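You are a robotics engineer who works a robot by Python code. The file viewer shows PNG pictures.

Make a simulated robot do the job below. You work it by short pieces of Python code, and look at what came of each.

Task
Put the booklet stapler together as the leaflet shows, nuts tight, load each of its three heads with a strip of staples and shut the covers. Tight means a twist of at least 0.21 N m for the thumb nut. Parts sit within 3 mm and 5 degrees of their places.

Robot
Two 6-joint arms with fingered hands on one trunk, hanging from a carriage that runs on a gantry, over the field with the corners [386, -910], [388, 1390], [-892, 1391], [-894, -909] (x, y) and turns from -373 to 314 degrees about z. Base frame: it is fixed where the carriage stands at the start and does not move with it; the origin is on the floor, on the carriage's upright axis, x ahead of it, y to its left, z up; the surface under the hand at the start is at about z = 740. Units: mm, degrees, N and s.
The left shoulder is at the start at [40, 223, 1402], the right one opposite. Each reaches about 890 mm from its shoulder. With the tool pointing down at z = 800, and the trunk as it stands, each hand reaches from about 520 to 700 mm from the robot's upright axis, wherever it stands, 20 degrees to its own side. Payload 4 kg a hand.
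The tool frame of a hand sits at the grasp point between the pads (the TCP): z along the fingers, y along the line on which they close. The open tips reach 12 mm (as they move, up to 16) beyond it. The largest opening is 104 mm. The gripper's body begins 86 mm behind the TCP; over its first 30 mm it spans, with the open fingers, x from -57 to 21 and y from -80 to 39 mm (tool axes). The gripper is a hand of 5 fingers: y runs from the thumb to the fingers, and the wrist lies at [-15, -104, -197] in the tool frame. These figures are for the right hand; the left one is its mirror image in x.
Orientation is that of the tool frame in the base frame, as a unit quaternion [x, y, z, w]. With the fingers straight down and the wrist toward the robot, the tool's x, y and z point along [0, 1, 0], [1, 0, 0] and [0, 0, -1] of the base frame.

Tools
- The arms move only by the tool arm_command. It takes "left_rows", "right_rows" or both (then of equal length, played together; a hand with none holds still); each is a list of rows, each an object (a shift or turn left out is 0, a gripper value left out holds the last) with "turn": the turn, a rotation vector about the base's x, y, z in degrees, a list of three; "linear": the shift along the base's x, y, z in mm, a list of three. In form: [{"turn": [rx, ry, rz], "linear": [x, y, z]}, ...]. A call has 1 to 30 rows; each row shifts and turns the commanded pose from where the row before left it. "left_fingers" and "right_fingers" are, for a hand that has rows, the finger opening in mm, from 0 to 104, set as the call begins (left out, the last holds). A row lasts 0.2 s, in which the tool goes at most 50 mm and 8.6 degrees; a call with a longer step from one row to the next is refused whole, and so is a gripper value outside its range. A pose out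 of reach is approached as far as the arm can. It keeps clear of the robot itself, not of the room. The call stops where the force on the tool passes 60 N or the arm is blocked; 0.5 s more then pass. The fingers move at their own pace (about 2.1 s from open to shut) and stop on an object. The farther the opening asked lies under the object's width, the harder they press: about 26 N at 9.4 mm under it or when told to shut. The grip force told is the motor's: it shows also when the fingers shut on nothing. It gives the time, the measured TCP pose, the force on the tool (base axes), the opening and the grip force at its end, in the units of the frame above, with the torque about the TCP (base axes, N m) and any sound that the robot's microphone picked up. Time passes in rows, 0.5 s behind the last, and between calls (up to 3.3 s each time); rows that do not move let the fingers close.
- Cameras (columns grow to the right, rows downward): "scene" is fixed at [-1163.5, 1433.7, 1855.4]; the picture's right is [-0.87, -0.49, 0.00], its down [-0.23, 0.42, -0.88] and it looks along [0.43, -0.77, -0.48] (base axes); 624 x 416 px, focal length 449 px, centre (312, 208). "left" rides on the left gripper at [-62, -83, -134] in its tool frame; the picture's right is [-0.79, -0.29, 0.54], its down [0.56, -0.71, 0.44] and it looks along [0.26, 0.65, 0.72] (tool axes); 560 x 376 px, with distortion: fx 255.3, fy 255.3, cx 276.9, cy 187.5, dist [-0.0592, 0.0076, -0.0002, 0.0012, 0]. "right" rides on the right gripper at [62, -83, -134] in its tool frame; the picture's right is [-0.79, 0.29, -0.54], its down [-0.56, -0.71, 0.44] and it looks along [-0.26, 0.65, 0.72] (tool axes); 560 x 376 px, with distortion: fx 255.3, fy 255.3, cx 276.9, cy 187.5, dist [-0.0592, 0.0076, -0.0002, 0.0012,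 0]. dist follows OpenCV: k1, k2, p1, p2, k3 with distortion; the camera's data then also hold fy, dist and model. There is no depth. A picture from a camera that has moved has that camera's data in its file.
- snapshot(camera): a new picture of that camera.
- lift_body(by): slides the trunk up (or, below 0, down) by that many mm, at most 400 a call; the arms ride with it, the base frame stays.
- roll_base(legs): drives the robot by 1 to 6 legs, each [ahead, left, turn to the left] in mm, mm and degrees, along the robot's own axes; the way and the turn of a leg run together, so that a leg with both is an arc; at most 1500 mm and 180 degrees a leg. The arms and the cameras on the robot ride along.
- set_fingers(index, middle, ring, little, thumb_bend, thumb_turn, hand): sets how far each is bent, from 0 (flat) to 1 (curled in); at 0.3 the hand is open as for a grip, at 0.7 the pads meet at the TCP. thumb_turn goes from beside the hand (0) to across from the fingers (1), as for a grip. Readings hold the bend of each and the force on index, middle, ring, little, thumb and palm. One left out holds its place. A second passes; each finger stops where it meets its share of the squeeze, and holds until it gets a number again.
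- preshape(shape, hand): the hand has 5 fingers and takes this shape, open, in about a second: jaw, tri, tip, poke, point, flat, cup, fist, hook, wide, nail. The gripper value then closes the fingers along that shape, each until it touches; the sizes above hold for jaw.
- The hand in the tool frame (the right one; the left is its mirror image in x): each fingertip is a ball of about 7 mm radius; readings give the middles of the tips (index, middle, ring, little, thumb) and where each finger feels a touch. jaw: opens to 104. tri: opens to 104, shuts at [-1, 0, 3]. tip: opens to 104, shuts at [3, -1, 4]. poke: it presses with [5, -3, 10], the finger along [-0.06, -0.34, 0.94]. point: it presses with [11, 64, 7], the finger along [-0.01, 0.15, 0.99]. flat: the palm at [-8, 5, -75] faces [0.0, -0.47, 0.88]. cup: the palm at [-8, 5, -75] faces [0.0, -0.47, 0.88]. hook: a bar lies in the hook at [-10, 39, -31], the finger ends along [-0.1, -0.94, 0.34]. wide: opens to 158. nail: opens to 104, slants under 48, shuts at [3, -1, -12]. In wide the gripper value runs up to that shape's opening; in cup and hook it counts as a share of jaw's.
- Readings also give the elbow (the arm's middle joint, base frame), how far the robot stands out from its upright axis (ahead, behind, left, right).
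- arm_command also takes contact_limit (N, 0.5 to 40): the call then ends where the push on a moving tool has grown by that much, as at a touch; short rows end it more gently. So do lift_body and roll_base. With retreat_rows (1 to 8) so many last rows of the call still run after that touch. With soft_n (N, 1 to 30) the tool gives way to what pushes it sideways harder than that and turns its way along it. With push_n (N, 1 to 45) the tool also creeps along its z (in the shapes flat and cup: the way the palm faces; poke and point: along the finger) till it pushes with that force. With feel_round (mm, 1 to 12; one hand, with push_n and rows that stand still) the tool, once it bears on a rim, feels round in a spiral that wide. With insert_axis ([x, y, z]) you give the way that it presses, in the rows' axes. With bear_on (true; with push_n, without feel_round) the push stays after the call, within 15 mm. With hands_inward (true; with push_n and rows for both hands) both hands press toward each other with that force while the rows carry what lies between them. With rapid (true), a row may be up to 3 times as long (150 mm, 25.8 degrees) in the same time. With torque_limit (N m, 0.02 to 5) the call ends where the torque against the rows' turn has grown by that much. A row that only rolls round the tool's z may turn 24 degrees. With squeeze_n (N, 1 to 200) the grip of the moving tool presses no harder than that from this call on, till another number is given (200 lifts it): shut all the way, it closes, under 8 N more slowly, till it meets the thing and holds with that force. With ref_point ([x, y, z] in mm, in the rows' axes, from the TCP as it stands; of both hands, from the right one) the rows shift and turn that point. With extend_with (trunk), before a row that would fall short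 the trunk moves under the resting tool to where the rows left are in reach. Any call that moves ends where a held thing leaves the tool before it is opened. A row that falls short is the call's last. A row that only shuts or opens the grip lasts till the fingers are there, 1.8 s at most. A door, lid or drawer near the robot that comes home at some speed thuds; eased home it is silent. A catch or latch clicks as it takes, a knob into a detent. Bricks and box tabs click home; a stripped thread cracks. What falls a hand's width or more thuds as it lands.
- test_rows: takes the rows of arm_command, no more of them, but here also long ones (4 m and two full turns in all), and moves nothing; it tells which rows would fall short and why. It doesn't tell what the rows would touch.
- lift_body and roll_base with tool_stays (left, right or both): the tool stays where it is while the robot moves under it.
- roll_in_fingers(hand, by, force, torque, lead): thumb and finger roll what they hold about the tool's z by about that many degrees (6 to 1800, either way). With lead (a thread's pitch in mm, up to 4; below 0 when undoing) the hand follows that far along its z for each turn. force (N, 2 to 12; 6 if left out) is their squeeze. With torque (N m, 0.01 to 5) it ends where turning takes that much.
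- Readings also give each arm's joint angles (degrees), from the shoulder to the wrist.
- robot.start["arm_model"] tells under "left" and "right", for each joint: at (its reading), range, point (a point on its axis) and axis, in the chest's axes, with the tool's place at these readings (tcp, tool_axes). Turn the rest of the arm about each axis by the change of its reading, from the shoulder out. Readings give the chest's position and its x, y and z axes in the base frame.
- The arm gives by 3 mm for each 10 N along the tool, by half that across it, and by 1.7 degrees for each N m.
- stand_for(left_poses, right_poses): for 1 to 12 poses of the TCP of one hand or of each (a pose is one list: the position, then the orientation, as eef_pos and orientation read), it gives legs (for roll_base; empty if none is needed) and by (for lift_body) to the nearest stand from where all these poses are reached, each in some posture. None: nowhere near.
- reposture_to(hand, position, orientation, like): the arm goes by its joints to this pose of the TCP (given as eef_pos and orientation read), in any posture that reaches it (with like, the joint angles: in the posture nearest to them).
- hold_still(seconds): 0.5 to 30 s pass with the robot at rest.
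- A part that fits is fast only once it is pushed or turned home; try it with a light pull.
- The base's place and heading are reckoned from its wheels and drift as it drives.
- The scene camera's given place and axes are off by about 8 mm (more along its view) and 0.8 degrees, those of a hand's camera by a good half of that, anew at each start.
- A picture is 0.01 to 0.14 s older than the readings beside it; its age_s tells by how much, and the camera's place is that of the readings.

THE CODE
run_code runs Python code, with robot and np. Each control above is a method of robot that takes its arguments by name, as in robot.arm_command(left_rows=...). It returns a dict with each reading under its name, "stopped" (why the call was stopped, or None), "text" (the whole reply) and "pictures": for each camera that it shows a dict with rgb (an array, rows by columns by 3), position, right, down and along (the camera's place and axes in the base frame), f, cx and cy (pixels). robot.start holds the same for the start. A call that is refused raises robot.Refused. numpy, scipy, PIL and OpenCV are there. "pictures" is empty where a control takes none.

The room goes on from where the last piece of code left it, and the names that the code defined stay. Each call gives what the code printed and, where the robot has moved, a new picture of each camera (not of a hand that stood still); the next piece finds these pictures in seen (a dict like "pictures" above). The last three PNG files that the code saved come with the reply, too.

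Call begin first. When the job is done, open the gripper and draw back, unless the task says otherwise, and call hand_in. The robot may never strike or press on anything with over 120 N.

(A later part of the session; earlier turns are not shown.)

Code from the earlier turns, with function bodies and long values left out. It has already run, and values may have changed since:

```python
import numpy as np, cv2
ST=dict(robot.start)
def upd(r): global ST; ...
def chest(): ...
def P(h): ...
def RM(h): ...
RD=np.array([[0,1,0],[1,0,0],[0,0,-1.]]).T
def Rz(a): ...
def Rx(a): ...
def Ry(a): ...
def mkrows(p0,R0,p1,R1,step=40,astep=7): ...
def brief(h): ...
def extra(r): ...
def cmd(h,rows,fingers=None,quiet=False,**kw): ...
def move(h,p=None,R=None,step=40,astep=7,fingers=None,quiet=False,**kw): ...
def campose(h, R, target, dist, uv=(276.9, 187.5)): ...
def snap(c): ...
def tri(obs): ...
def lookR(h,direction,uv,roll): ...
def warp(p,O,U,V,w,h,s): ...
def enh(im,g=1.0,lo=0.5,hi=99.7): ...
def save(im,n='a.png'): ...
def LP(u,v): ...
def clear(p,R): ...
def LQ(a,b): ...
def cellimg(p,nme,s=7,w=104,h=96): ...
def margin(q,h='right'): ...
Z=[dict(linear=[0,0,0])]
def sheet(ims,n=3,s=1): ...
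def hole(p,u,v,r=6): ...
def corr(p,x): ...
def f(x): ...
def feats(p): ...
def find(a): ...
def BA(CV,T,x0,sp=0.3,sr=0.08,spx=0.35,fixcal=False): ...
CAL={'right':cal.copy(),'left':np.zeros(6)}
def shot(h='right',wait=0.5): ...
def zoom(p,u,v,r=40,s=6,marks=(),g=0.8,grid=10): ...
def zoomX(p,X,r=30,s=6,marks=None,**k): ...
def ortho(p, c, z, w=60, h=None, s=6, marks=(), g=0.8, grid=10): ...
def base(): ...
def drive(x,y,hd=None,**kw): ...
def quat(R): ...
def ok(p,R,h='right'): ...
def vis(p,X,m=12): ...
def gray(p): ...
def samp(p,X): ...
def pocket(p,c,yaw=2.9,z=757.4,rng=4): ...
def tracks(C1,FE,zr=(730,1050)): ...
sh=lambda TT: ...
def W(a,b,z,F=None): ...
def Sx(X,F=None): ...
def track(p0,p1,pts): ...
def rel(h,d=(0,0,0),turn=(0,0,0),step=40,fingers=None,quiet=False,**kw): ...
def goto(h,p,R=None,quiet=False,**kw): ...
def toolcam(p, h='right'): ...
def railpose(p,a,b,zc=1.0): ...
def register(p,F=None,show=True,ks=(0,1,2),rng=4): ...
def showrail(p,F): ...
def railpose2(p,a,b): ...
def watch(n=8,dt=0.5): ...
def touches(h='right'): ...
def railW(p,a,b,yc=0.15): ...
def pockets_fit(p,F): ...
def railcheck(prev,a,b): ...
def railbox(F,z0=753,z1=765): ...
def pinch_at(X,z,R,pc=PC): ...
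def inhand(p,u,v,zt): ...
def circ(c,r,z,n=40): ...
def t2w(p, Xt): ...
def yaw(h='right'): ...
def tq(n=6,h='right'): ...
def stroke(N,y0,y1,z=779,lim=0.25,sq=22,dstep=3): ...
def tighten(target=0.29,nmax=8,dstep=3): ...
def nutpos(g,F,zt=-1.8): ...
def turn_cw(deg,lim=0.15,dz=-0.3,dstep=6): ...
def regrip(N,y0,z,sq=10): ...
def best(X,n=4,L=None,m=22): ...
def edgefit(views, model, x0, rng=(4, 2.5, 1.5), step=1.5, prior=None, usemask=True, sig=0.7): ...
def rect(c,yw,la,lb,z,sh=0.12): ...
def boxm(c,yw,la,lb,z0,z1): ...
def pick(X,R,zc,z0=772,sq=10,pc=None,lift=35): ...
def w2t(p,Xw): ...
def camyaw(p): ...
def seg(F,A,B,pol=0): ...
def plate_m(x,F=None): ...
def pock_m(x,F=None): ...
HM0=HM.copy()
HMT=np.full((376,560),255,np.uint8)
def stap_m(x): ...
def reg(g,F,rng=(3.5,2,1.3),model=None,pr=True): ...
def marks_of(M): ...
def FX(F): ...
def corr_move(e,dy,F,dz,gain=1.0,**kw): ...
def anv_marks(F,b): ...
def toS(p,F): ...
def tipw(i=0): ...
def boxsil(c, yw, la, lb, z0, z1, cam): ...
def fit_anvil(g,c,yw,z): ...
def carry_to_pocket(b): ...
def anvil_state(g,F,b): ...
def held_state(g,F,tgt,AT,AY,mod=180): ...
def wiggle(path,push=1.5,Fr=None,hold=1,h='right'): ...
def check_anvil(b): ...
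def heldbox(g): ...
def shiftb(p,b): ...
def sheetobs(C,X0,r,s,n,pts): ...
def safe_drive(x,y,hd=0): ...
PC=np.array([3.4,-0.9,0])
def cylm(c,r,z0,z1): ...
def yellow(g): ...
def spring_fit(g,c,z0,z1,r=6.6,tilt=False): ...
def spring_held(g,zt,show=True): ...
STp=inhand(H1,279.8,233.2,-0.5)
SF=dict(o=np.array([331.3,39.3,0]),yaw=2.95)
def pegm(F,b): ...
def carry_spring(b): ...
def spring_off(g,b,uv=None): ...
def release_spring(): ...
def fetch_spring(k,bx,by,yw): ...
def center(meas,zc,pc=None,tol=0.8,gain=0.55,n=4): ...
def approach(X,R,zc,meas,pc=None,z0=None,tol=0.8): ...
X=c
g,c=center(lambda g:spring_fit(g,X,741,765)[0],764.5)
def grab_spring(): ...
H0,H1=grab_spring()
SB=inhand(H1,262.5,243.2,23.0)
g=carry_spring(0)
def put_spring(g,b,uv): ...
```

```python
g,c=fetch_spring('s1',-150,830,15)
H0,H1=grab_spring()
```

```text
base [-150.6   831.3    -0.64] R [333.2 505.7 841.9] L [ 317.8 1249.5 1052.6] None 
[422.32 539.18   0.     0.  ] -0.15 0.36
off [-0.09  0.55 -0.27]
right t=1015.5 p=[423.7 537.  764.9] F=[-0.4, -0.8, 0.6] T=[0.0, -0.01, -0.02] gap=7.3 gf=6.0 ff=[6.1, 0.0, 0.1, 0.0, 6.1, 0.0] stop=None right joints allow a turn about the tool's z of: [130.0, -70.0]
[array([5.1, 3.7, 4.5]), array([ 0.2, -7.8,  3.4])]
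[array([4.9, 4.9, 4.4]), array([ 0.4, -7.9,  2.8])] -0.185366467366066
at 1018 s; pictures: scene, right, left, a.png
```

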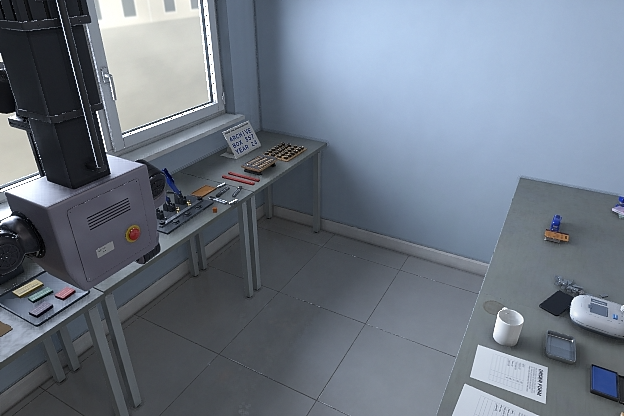

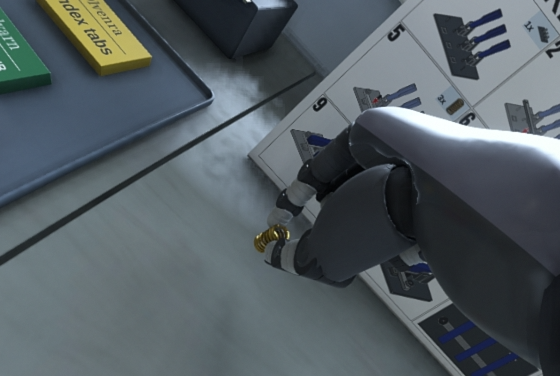

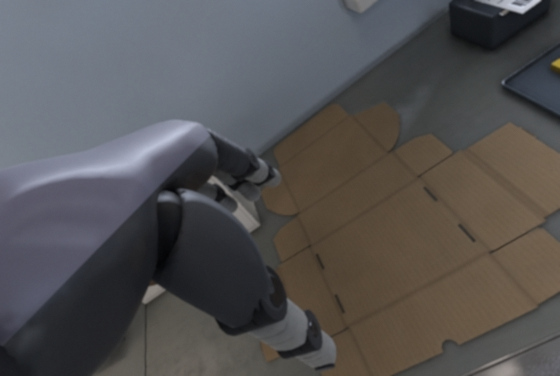

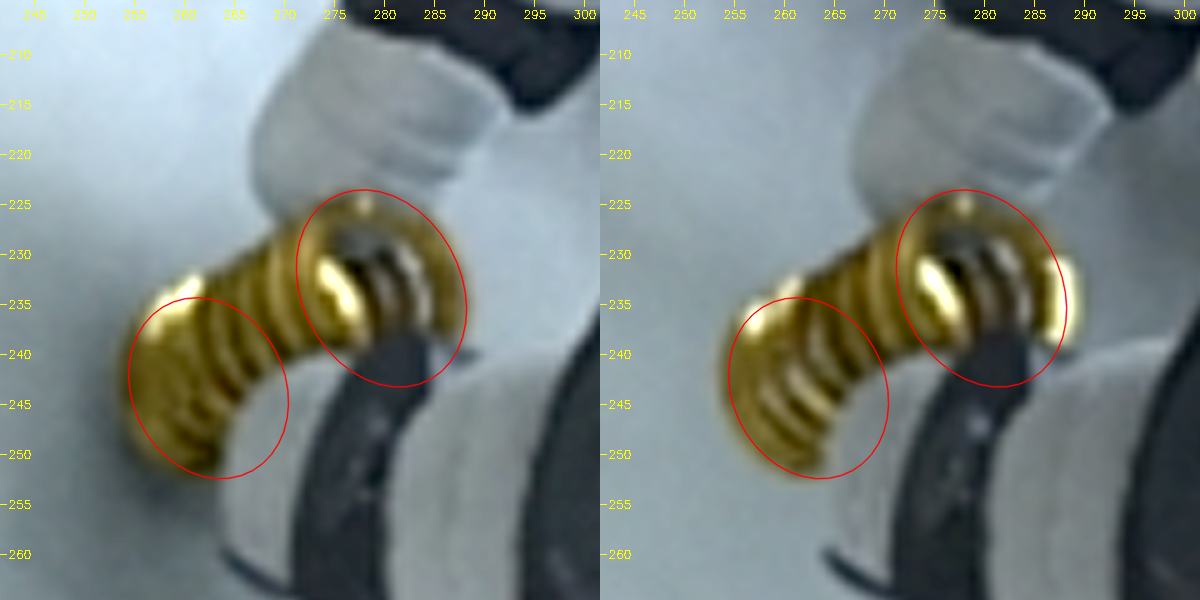

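```python
SB=inhand(H1,261.6,243.0,23.7)
g=carry_spring(85)
```

```text
base [-140.5   456.2    -0.91] R [339.8 138.9 836.1] L [ 329.1  871.4 1052.7] None 
right t=1029.9 p=[391.4 127.9 802.7] F=[0.2, -0.5, 0.2] T=[0.02, 0.0, 0.01] gap=6.6 gf=5.8 ff=[6.0, 0.0, 0.1, 0.0, 6.0, 0.0] stop=None err [ 0.09 -0.16 -0.3 ] [-0.43  0.28 -0.06] []
[ -0.25  -2.22 780.52]
at 1030 s; pictures: scene, right, left, a.png
```

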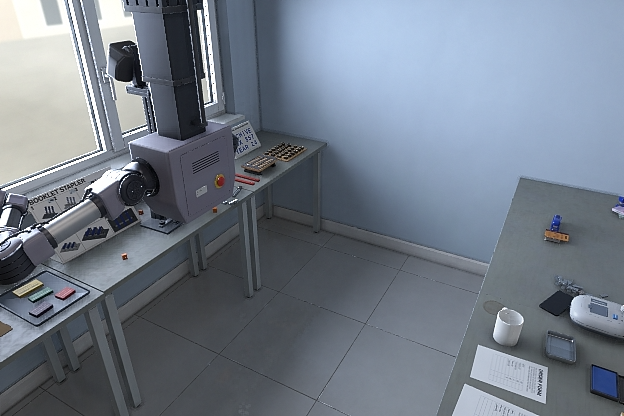

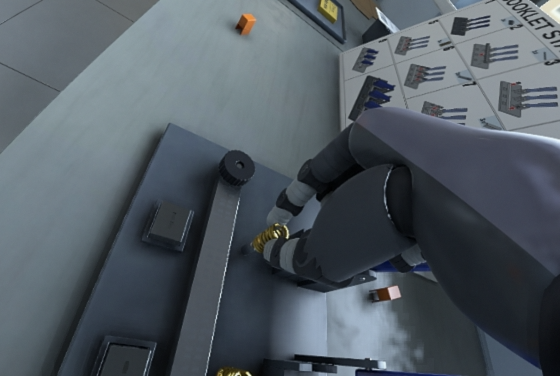

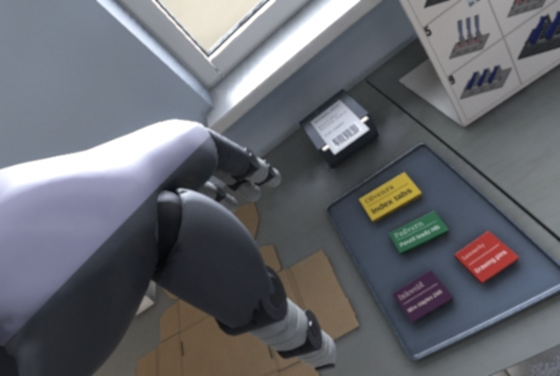

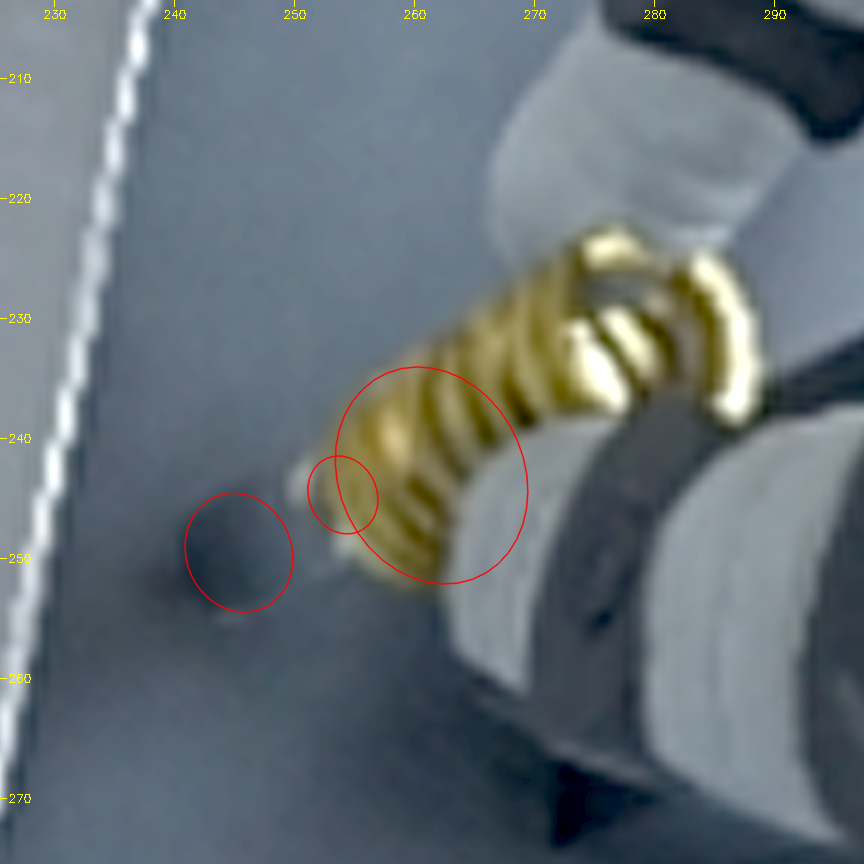

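```python
SB=inhand(g,260.2,243.2,23.7)
print(put_spring(g,85,(253.5,245.2)))
```

```text
spring-peg [-0.8  -2.23 12.53]
right t=1036.2 p=[391.6 128.6 778.5] F=[-0.7, 0.0, 1.7] T=[0.01, 0.01, -0.02] gap=7.1 gf=5.8 ff=[6.5, 0.1, 0.0, 0.1, 6.5, 0.1] stop=stopped in row 19 (right hand): the force on the tool changed by as much as was asked; the commanded pose now lies on the row's line, as far along as the tool got right joints allow a turn about the tool's z of: [220.0, -40.0] | stopped in row 19 (right hand): the force on the tool changed by as much as was asked; the commanded pose now lies on the row's line, as far along as the tool got
[array([5.2, 5.5, 4.3]), array([ 0.9, -6.4,  3.4])] [-1.14, 0.12, 1.66]
True
at 1042 s; pictures: scene, right, a.png
```

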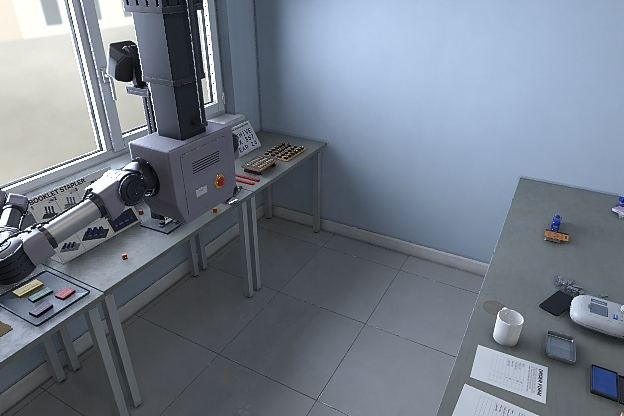

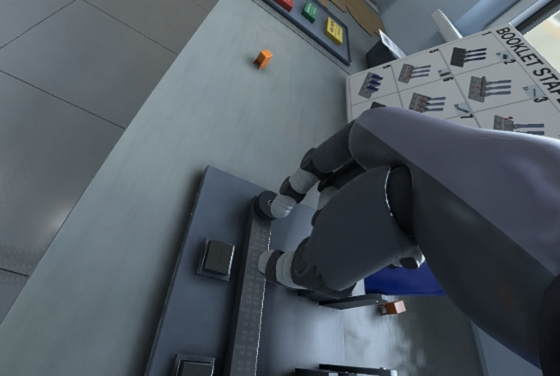

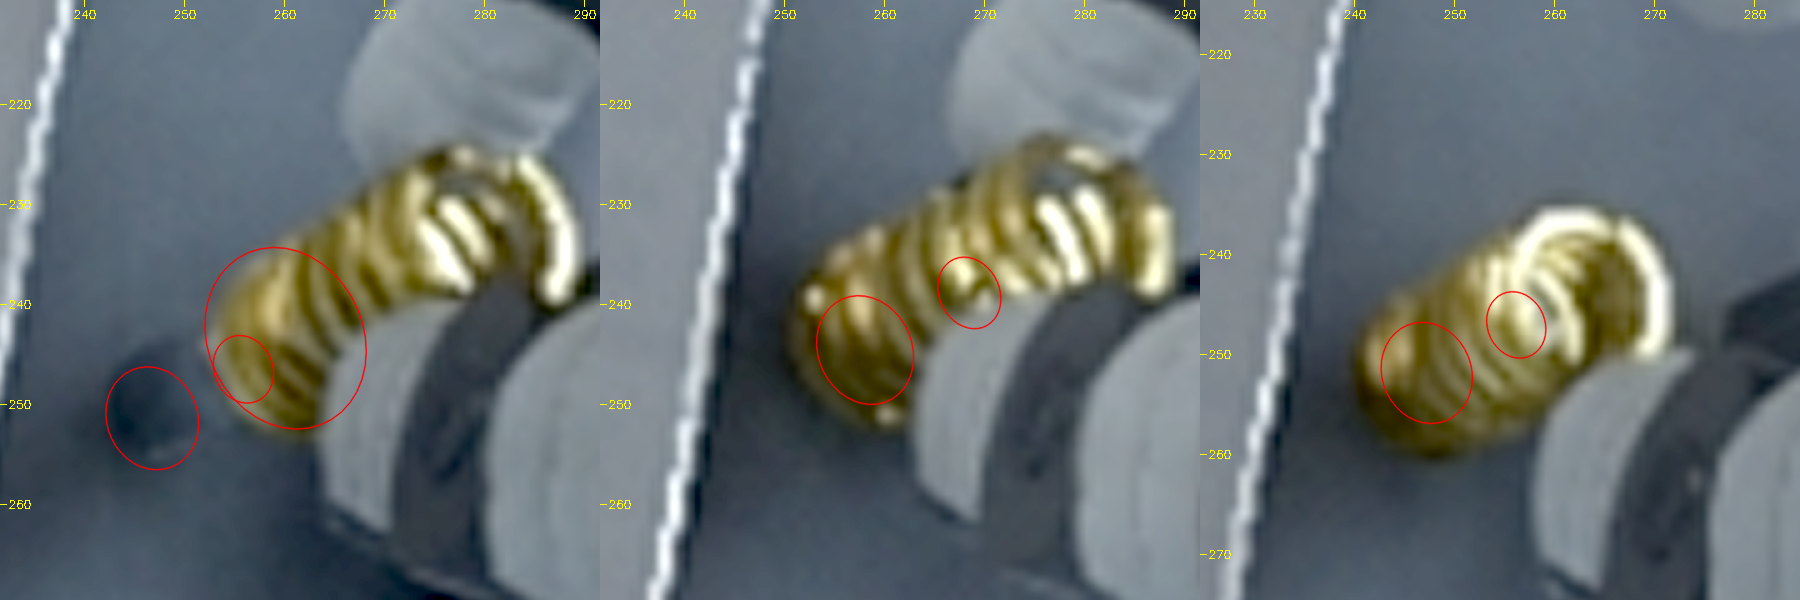

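```python
goto('right',[330,100,850],Rz(0)@RD,quiet=True)
safe_drive(-190,60)
views=[((370,-230,820),0,0,0),((340,-250,810),40,0,0),((380,-260,810),75,0,0),((330,-300,810),10,0,0),((400,-330,815),30,0,0),((340,-220,810),-35,0,0),((320,-340,815),55,0,0),((300,-210,815),0,0,0),((330,-280,815),10,0,-25),((310,-120,830),10,0,0)]
MV=[]
for p,yw,rx,ry in views:
    R=Rx(rx)@Ry(ry)@Rz(yw)@RD; o=ok(p,R); print(p,yw,o)
    if not o[0]: continue
    r=move('right',p,R,step=30,quiet=True)
    if r['stopped']: print(r['text']); break
    MV.append(shot())
save(sheet([c['rgb'][:,:400] for c in MV],4))
```

```text
base [-190.5    61.2    -0.15] R [ 285.3 -291.3  850. ] L [ 274.8  481.8 1052.9] None 
(370, -230, 820) 0 (True, [14.0, 3.0, 0.0, 93.0, 3.0, -70.0, 0.0], np.float64(0.0))
(340, -250, 810) 40 (True, [14.0, 17.0, 0.0, 93.0, 41.0, -78.0, -38.0], np.float64(0.0))
(380, -260, 810) 75 (True, [35.0, 17.0, 0.0, 62.0, 51.0, -92.0, -80.0], np.float64(0.0))
(330, -300, 810) 10 (True, [7.0, 19.0, 0.0, 98.0, 24.0, -68.0, -8.0], np.float64(0.0))
(400, -330, 815) 30 (True, [26.0, 22.0, 0.0, 74.0, 43.0, -71.0, -38.0], np.float64(0.0))
(340, -220, 810) -35 (True, [11.0, -8.0, 0.0, 91.0, -29.0, -71.0, 36.0], np.float64(0.0))
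(320, -340, 815) 55 (True, [17.0, 32.0, 0.0, 83.0, 62.0, -81.0, -58.0], np.float64(0.0))
(300, -210, 815) 0 (True, [3.0, -0.0, 0.0, 107.0, 0.0, -73.0, -0.0], np.float64(0.0))
(330, -280, 815) 10 (True, [-7.0, 17.0, 0.0, 104.0, 22.0, -35.0, -10.0], np.float64(0.0))
(310, -120, 830) 10 (True, [6.0, -14.0, 0.0, 106.0, -7.0, -75.0, -14.0], np.float64(0.0))
at 1072 s; pictures: scene, right, left, a.png
```

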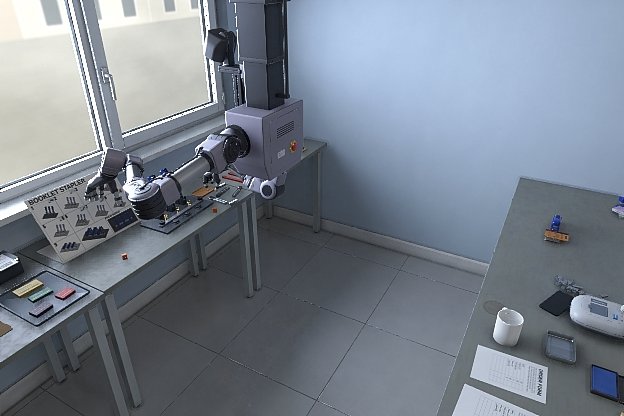

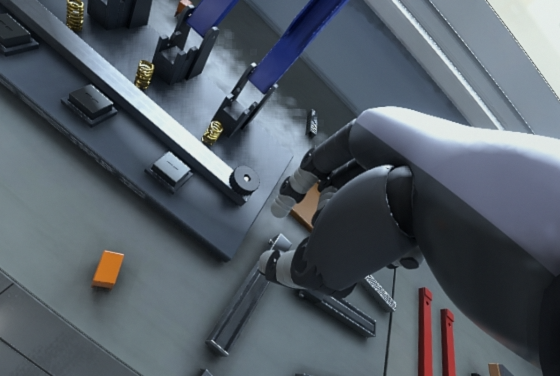

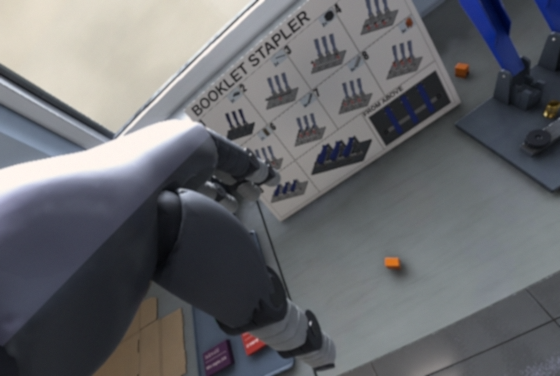

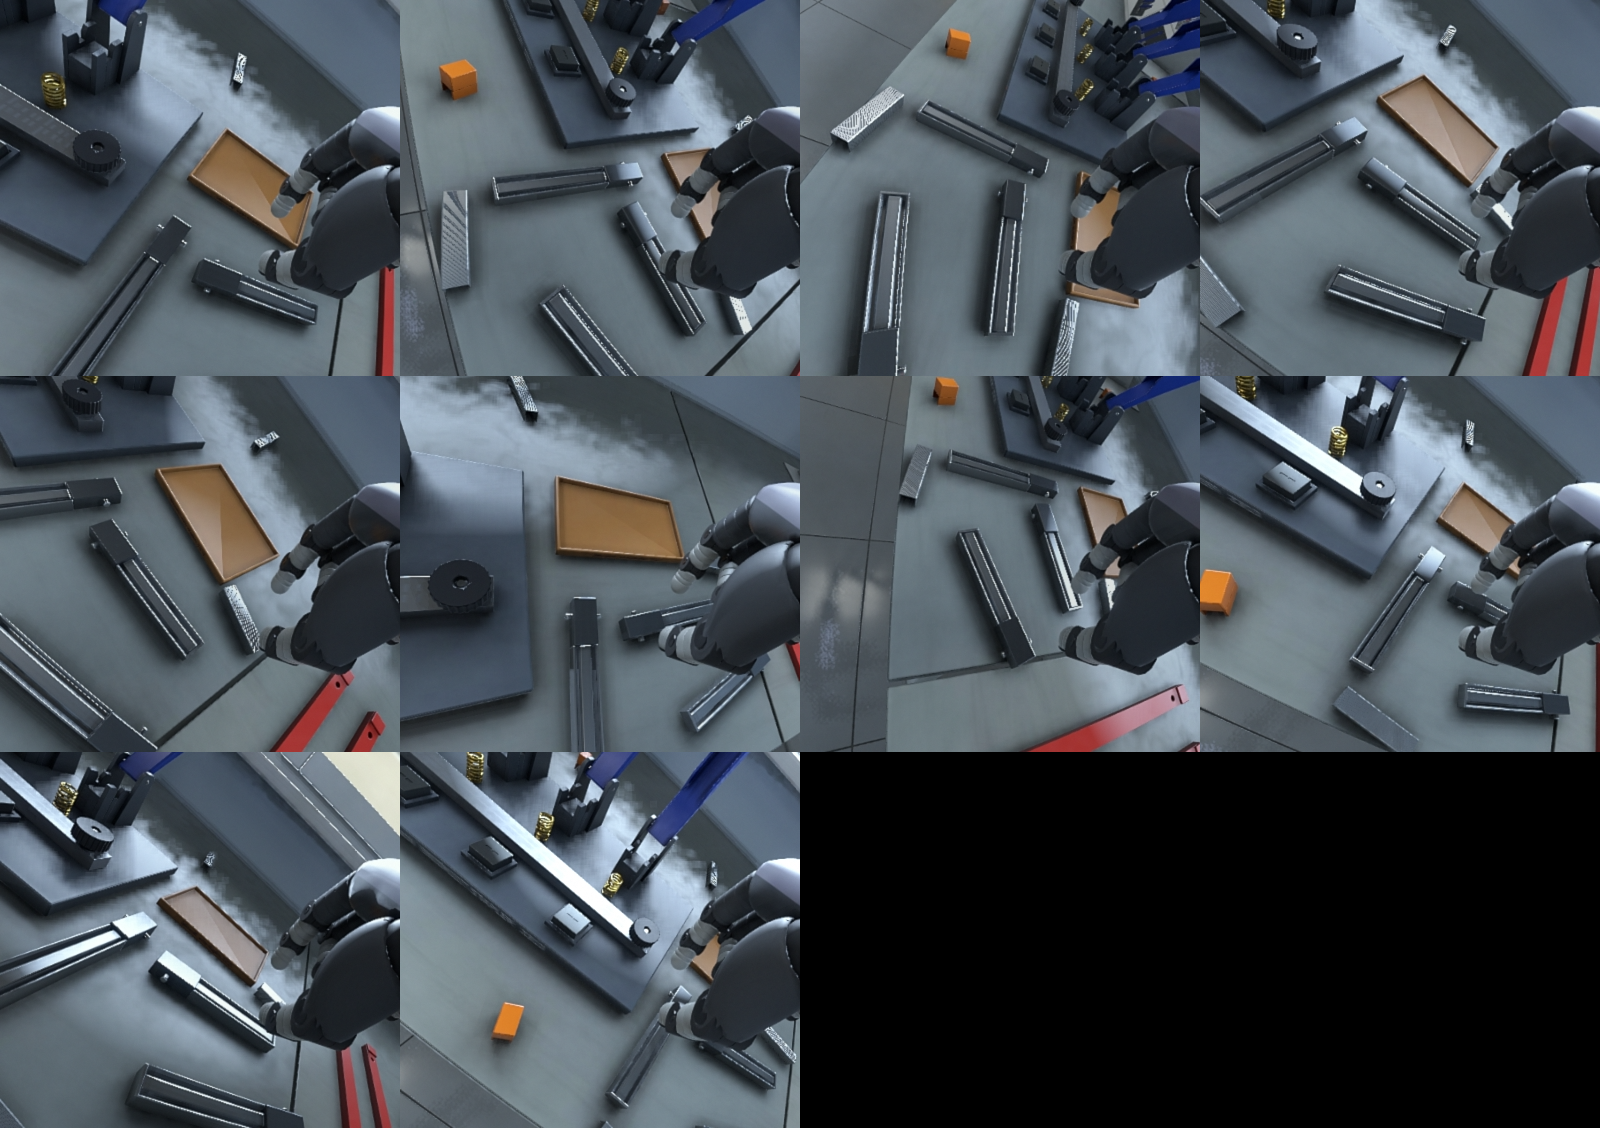

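```python
HM=HM0
TM=tracks(MV,[feats(p) for p in MV],(730,950)); print(len(TM),[sum(any(a[0]==i for a in t) for t in TM) for i in range(len(MV))])
HM=HMT
_,dvm,Xm,res_,_=BA([p['raw'] for p in MV],TM,CAL['right'],sp=0.7,sr=0.08,fixcal=True); print(res_,dvm)
MVc=[corr(p['raw'],CAL['right']+d) for p,d in zip(MV,dvm)]
save(ortho(MVc[2],(315,-250),755,250,260,s=4.5,grid=20),'a.png')
save(np.hstack([ortho(MVc[i],(315,-165),755,70,150,s=6) for i in(0,1,5)]),'b.png')
save(np.vstack([zoom(MVc[8],205,245,70,6)[150:720],zoom(MVc[8],90,205,70,6)[150:720]]),'c.png')
```

```text
35 [12, 18, 10, 15, 11, 4, 16, 12, 6, 6]
0.19752629249207299 [[-0.37 -0.31  0.39 -0.01  0.01  0.02]
 [ 0.48 -0.11 -0.4  -0.    0.03  0.01]
 [-0.27 -0.27 -0.    0.01 -0.01 -0.01]
 [-0.19  0.98 -0.4   0.02 -0.04 -0.03]
 [-0.11  0.39 -0.43 -0.04  0.   -0.01]
 [ 0.28 -0.18  0.48  0.02  0.02 -0.02]
 [ 0.84 -0.38 -0.33  0.07  0.04  0.07]
 [-0.19  0.35  0.74 -0.02  0.01 -0.02]
 [ 0.06 -0.51 -0.4   0.02  0.01  0.  ]
 [-0.63 -0.55  0.65  0.03 -0.06 -0.02]]
at 1072 s; pictures: a.png, b.png, c.png
```

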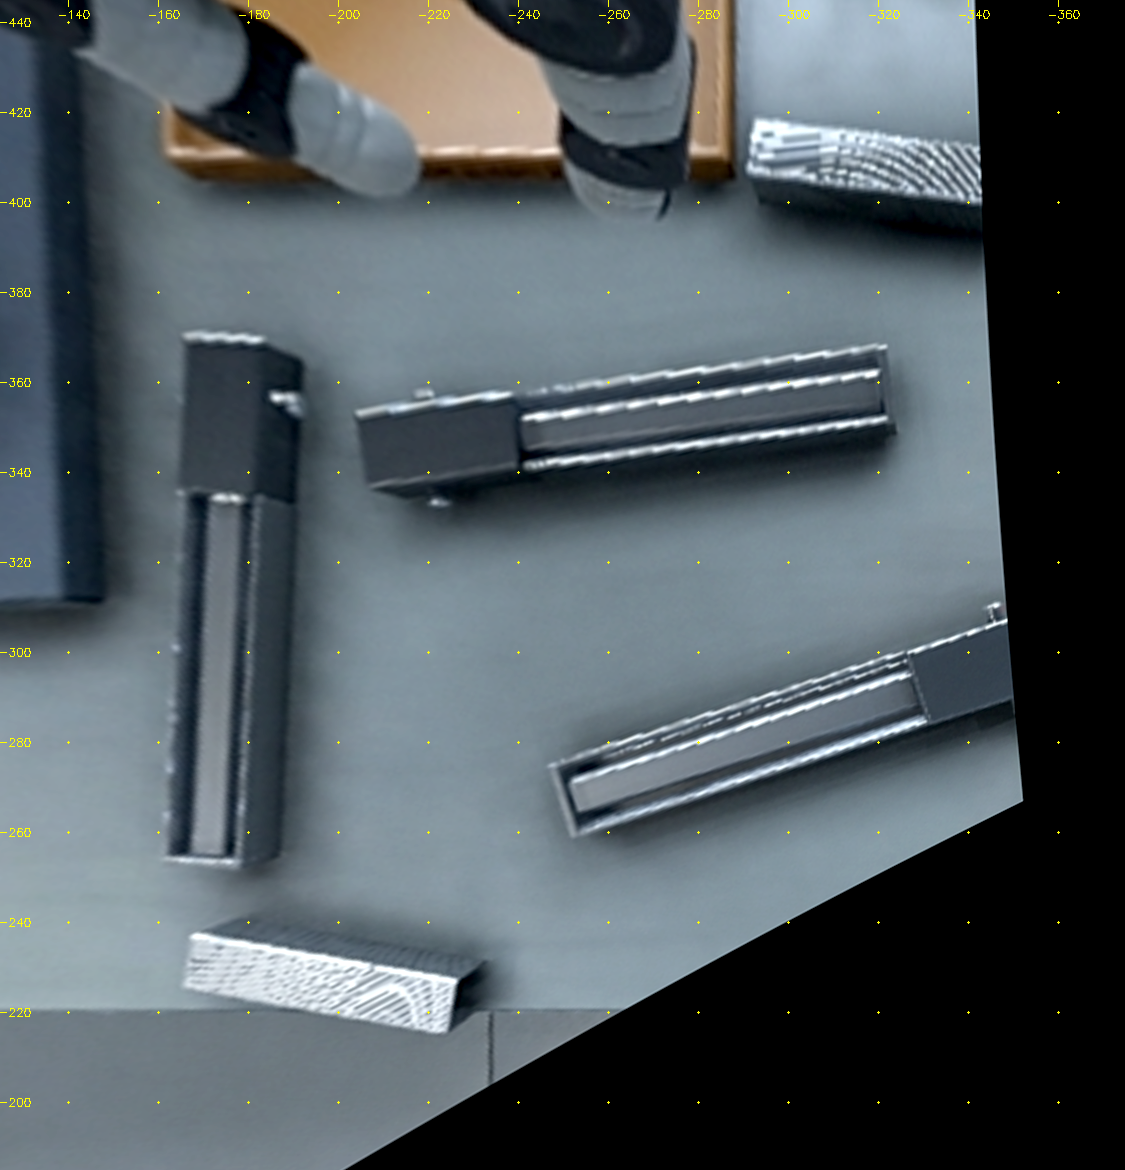

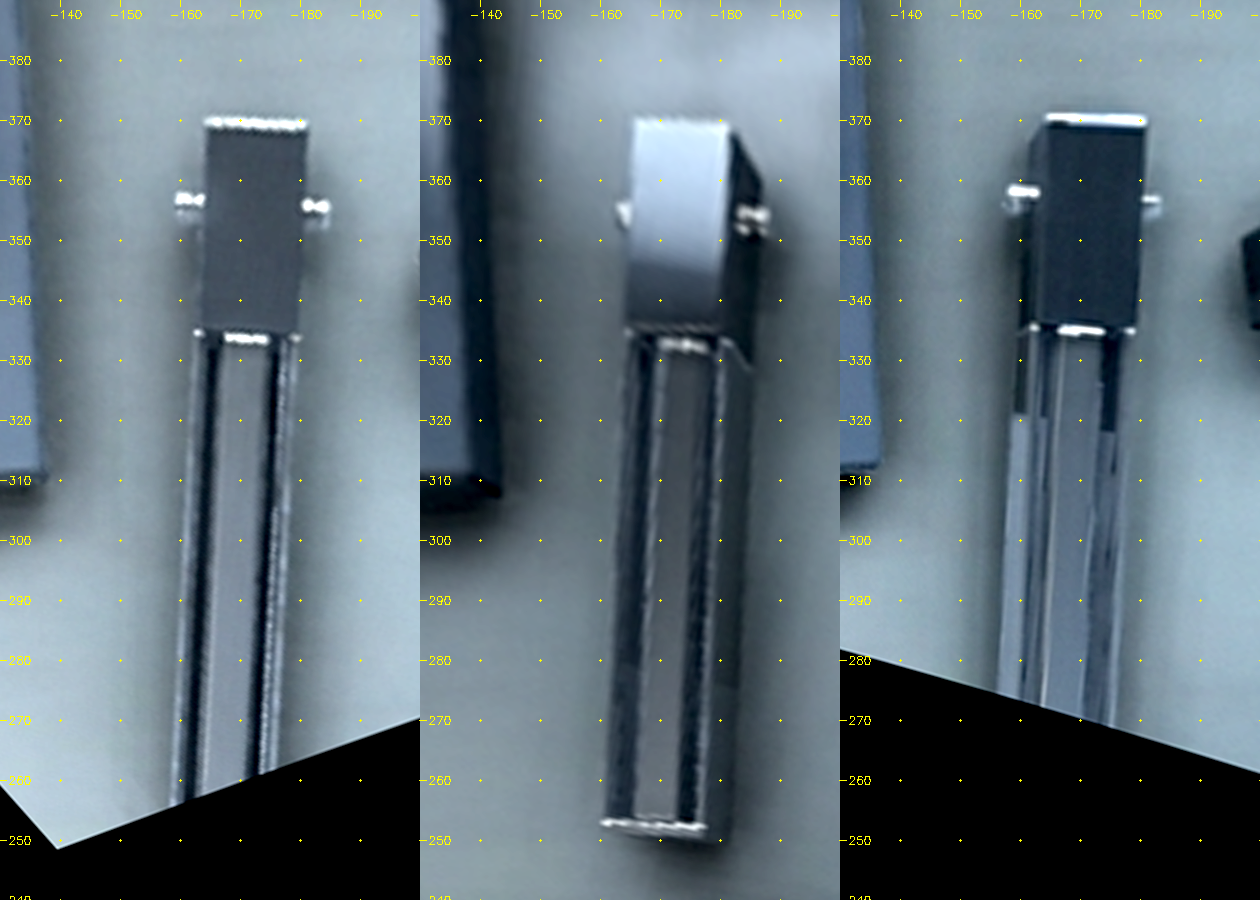

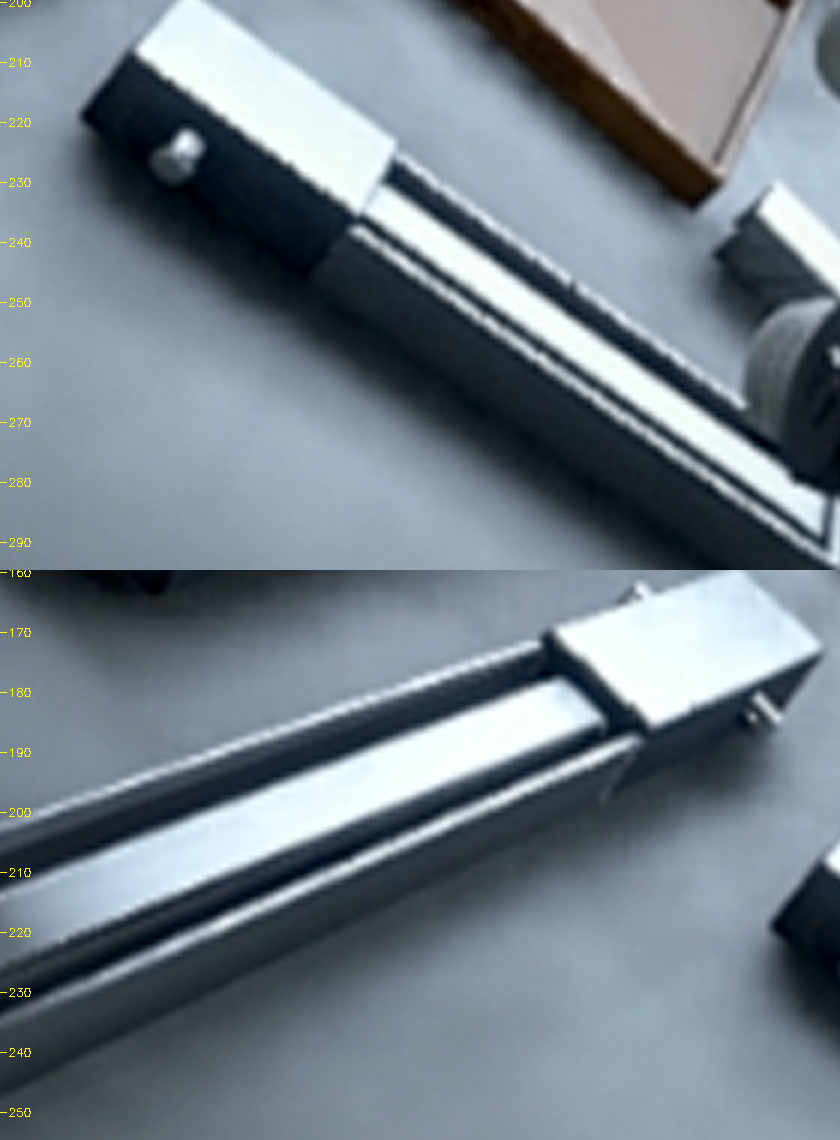

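```python
def L2W(c,yw,a,b,z): return np.array([c[0],c[1],0])+Rz(yw)@np.array([a,b,z])
# channel frame: origin at the pin, +a to the rear
def mag_sil(c,yw,cam,z0=740.5,hb=16.5,hw=15,w=17,ar=14.5,ab=-20.5,af=-103.5):
    M=[]
    M+=boxsil(L2W(c,yw,(ar+ab)/2,0,0),yw,ar-ab,w,z0,z0+hb,cam)[:]
    B=boxsil(L2W(c,yw,(af+ab)/2,0,0),yw,ab-af,w,z0,z0+hw,cam)
    # rect edges: 0 = +a end, 1 = -b side, 2 = -a end, 3 = +b side
    return [M[0],M[1],M[3],B[1],B[2],B[3]]
def mag_marks(c,yw,z0=740.5,hb=16.5,hw=15,w=17,ar=14.5,ab=-20.5,af=-103.5,zp=9.5):
    return boxm(L2W(c,yw,(ar+ab)/2,0,0),yw,ar-ab,w,z0,z0+hb)+boxm(L2W(c,yw,(af+ab)/2,0,0),yw,ab-af,w,z0,z0+hw)+[np.array([L2W(c,yw,0,-13,z0+zp),L2W(c,yw,0,13,z0+zp)])]
MG={'m1':((355.3,-171.5),-2.7),'m2':((346,-220),97),'m3':((298,-347),-73)}
for k,(c,yw) in MG.items():
    vs=[p for p in MVc if vis(p,L2W(c,yw,0,0,755))]
    o=edgefit(vs,lambda x:rect(L2W(x[:2],x[2],-3,0,0),x[2],x[4],x[5],x[3]),[*c,yw,757,35,17],rng=(3,2,1.3),prior=[9,9,3,9,2,1]); print(k,len(vs),o)
ims=[]
for k,(c,yw) in MG.items():
    for i in best(L2W(c,yw,0,0,755),4,MVc,15):
        im=zoomX(MVc[i],L2W(c,yw,-3,0,750),30,6,marks=mag_marks(c,yw),g=0.7); cv2.putText(im,str(i),(320,350),0,0.7,(0,255,0),2); ims.append(im)
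    while len(ims)%4: ims.append(ims[0]*0)
save(sheet(ims,4))
```

```text
m1 9 (array([ 355.12, -172.15,   -3.04,  753.7 ,   34.89,   16.64]), 0.28, 265)
m2 8 (array([ 346.04, -218.86,   98.  ,  754.57,   34.98,   16.68]), 0.25, 226)
m3 3 (array([ 297.05, -347.33,  -71.76,  753.43,   35.08,   16.69]), 0.13, 95)
at 1072 s; pictures: a.png
```

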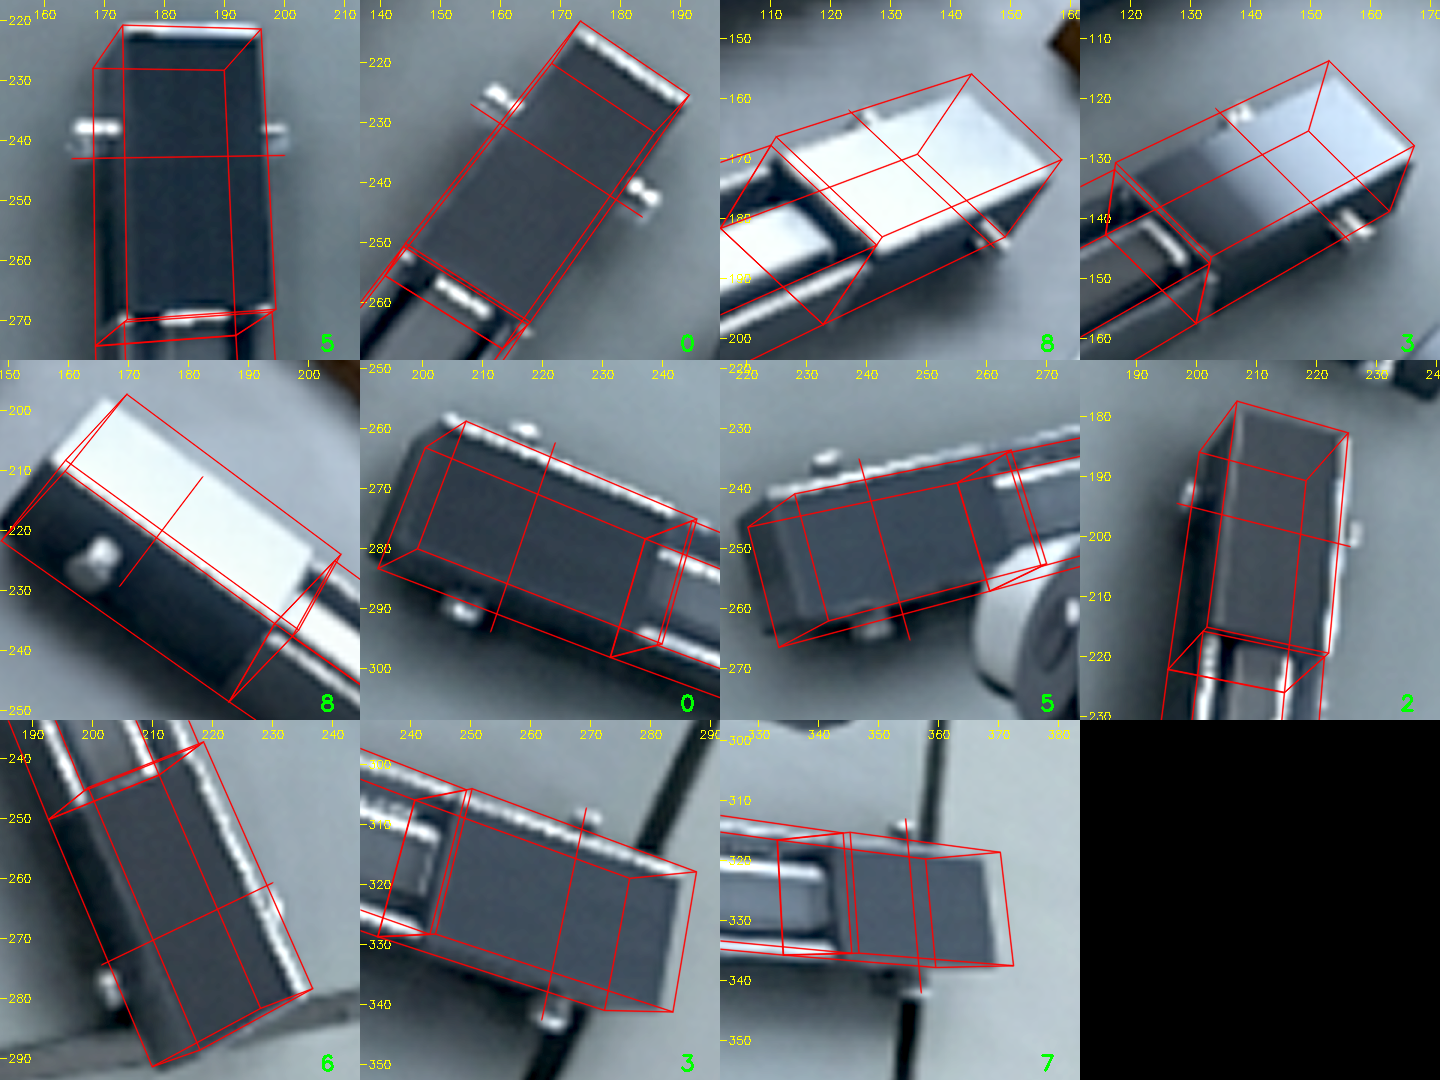

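```python
MD=dict(z0=740.5,hb=14,hw=12.8,w=16.6,ar=12.5,ab=-22.5,af=-105.5)
def magM(x,cam,z0=740.5):
    d=dict(MD); d['z0']=z0; return mag_sil(x[:2],x[2],cam,**d)
def magK(x,z0=740.5):
    d=dict(MD); d['z0']=z0; return mag_marks(x[:2],x[2],zp=7,**d)
MG={'m1':[357.1,-172.2,-2.8],'m2':[345.8,-216.9,97.5],'m3':[297.7,-349.2,-72.5]}
ims=[]
for k,x0 in MG.items():
    xs=[]
    for i in best(L2W(x0,x0[2],-45,0,750),5,MVc,30):
        p=MVc[i]; o=edgefit([p],lambda x:magM(x,p['position']),x0,rng=(3,2,1.3),prior=[3,3,3]); print(k,i,o); xs.append(o[0])
    MG[k]=np.median(xs,0)
    for i in best(L2W(x0,x0[2],-45,0,750),2,MVc,50): ims.append(zoomX(MVc[i],L2W(x0,x0[2],-45,0,750),80,3,marks=magK(MG[k]),g=0.7,grid=20))
print(MG); save(sheet(ims,3))
```

```text
m1 5 (array([ 356.99, -172.21,   -3.54]), 0.13, 69)
m1 8 (array([ 356.89, -172.55,   -2.7 ]), 0.1, 74)
m1 0 (array([ 356.31, -172.41,   -2.68]), 0.06, 75)
m1 7 (array([ 358.26, -171.86,   -2.42]), 0.21, 47)
m1 3 (array([ 357.43, -172.65,   -2.74]), 0.19, 97)
m2 2 (array([ 345.82, -216.8 ,   97.51]), 0.18, 70)
m2 4 (array([ 345.61, -216.74,   97.36]), 0.05, 71)
m2 8 (array([ 345.95, -216.26,   95.52]), 0.23, 53)
m2 3 (array([ 347.04, -216.35,   95.01]), 0.21, 44)
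m2 0 (array([ 345.24, -215.87,   97.39]), 0.12, 73)
m3 2 (array([ 298.68, -350.95,  -72.5 ]), 0.17, 85)
m3 4 (array([ 297.58, -349.23,  -72.57]), 0.08, 57)
m3 3 (array([ 297.9 , -349.81,  -72.44]), 0.06, 67)
m3 6 (array([ 297.35, -349.39,  -72.39]), 0.12, 80)
m3 7 (array([ 297.23, -347.8 ,  -72.32]), 0.27, 76)
{'m1': array([ 356.99, -172.41,   -2.7 ]), 'm2': array([ 345.82, -216.35,   97.36]), 'm3': array([ 297.58, -349.39,  -72.44])}
at 1072 s; pictures: a.png
```

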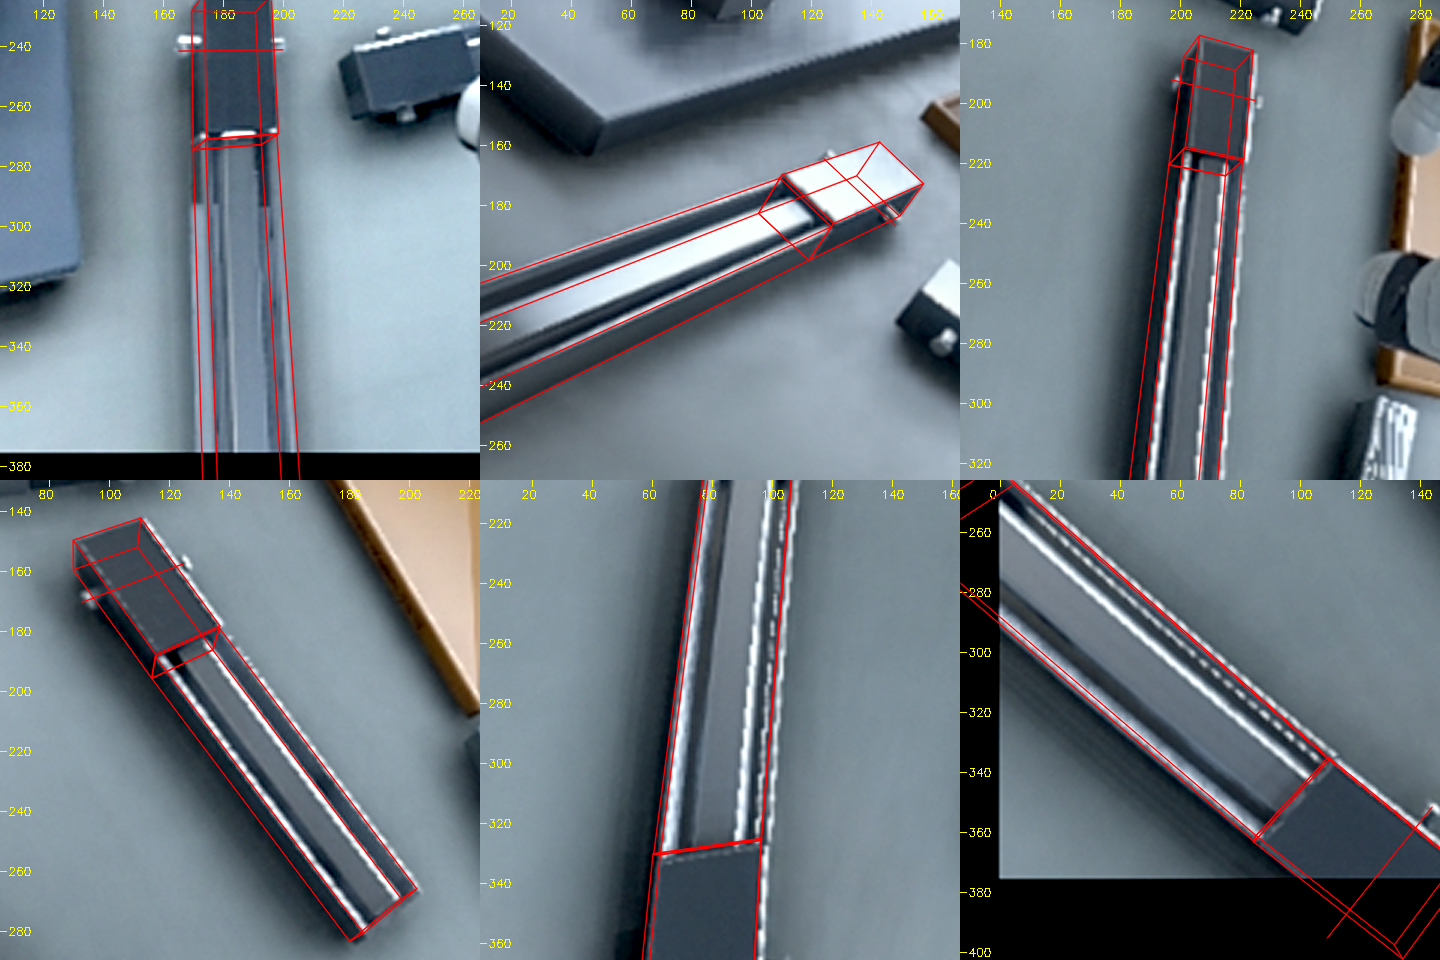

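```python
goto('right',[340,-240,830],Rz(7)@RD,quiet=True)
r=upd(robot.preshape(shape='tri',hand='right')); cmd('right',Z,32,quiet=True)
PT=np.array([-0.7,-0.3,0])
def mag_meas(g,x0,z0=740.5,rng=(3,2,1.3)):
    return edgefit([g],lambda x:magM(x,g['position'],z0),x0,rng=rng,prior=[3,3,3])
def mag_approach(k,rev):
    x0=MG[k]; R=Rz(x0[2]+(-90 if rev else 90))@RD
    def meas(g):
        o=mag_meas(g,MG[k]); print(o); return L2W(o[0],o[0][2],-44,0,750)
    goto('right',pinch_at(L2W(x0,x0[2],-44,0,0),800,R,PT),R,quiet=True,step=25)
    g,c=approach(L2W(x0,x0[2],-44,0,0),R,753.6,meas,PT)
    save(zoom(g,270,225,90,5,marks=magK(mag_meas(g,MG[k])[0]),g=0.7)); return g
g=mag_approach('m2',True)
```

```text
(array([ 346.43, -217.83,   97.4 ]), 0.08, 25)
off [-0.03 -0.02 -0.42]
at 1083 s; pictures: scene, right, a.png
```

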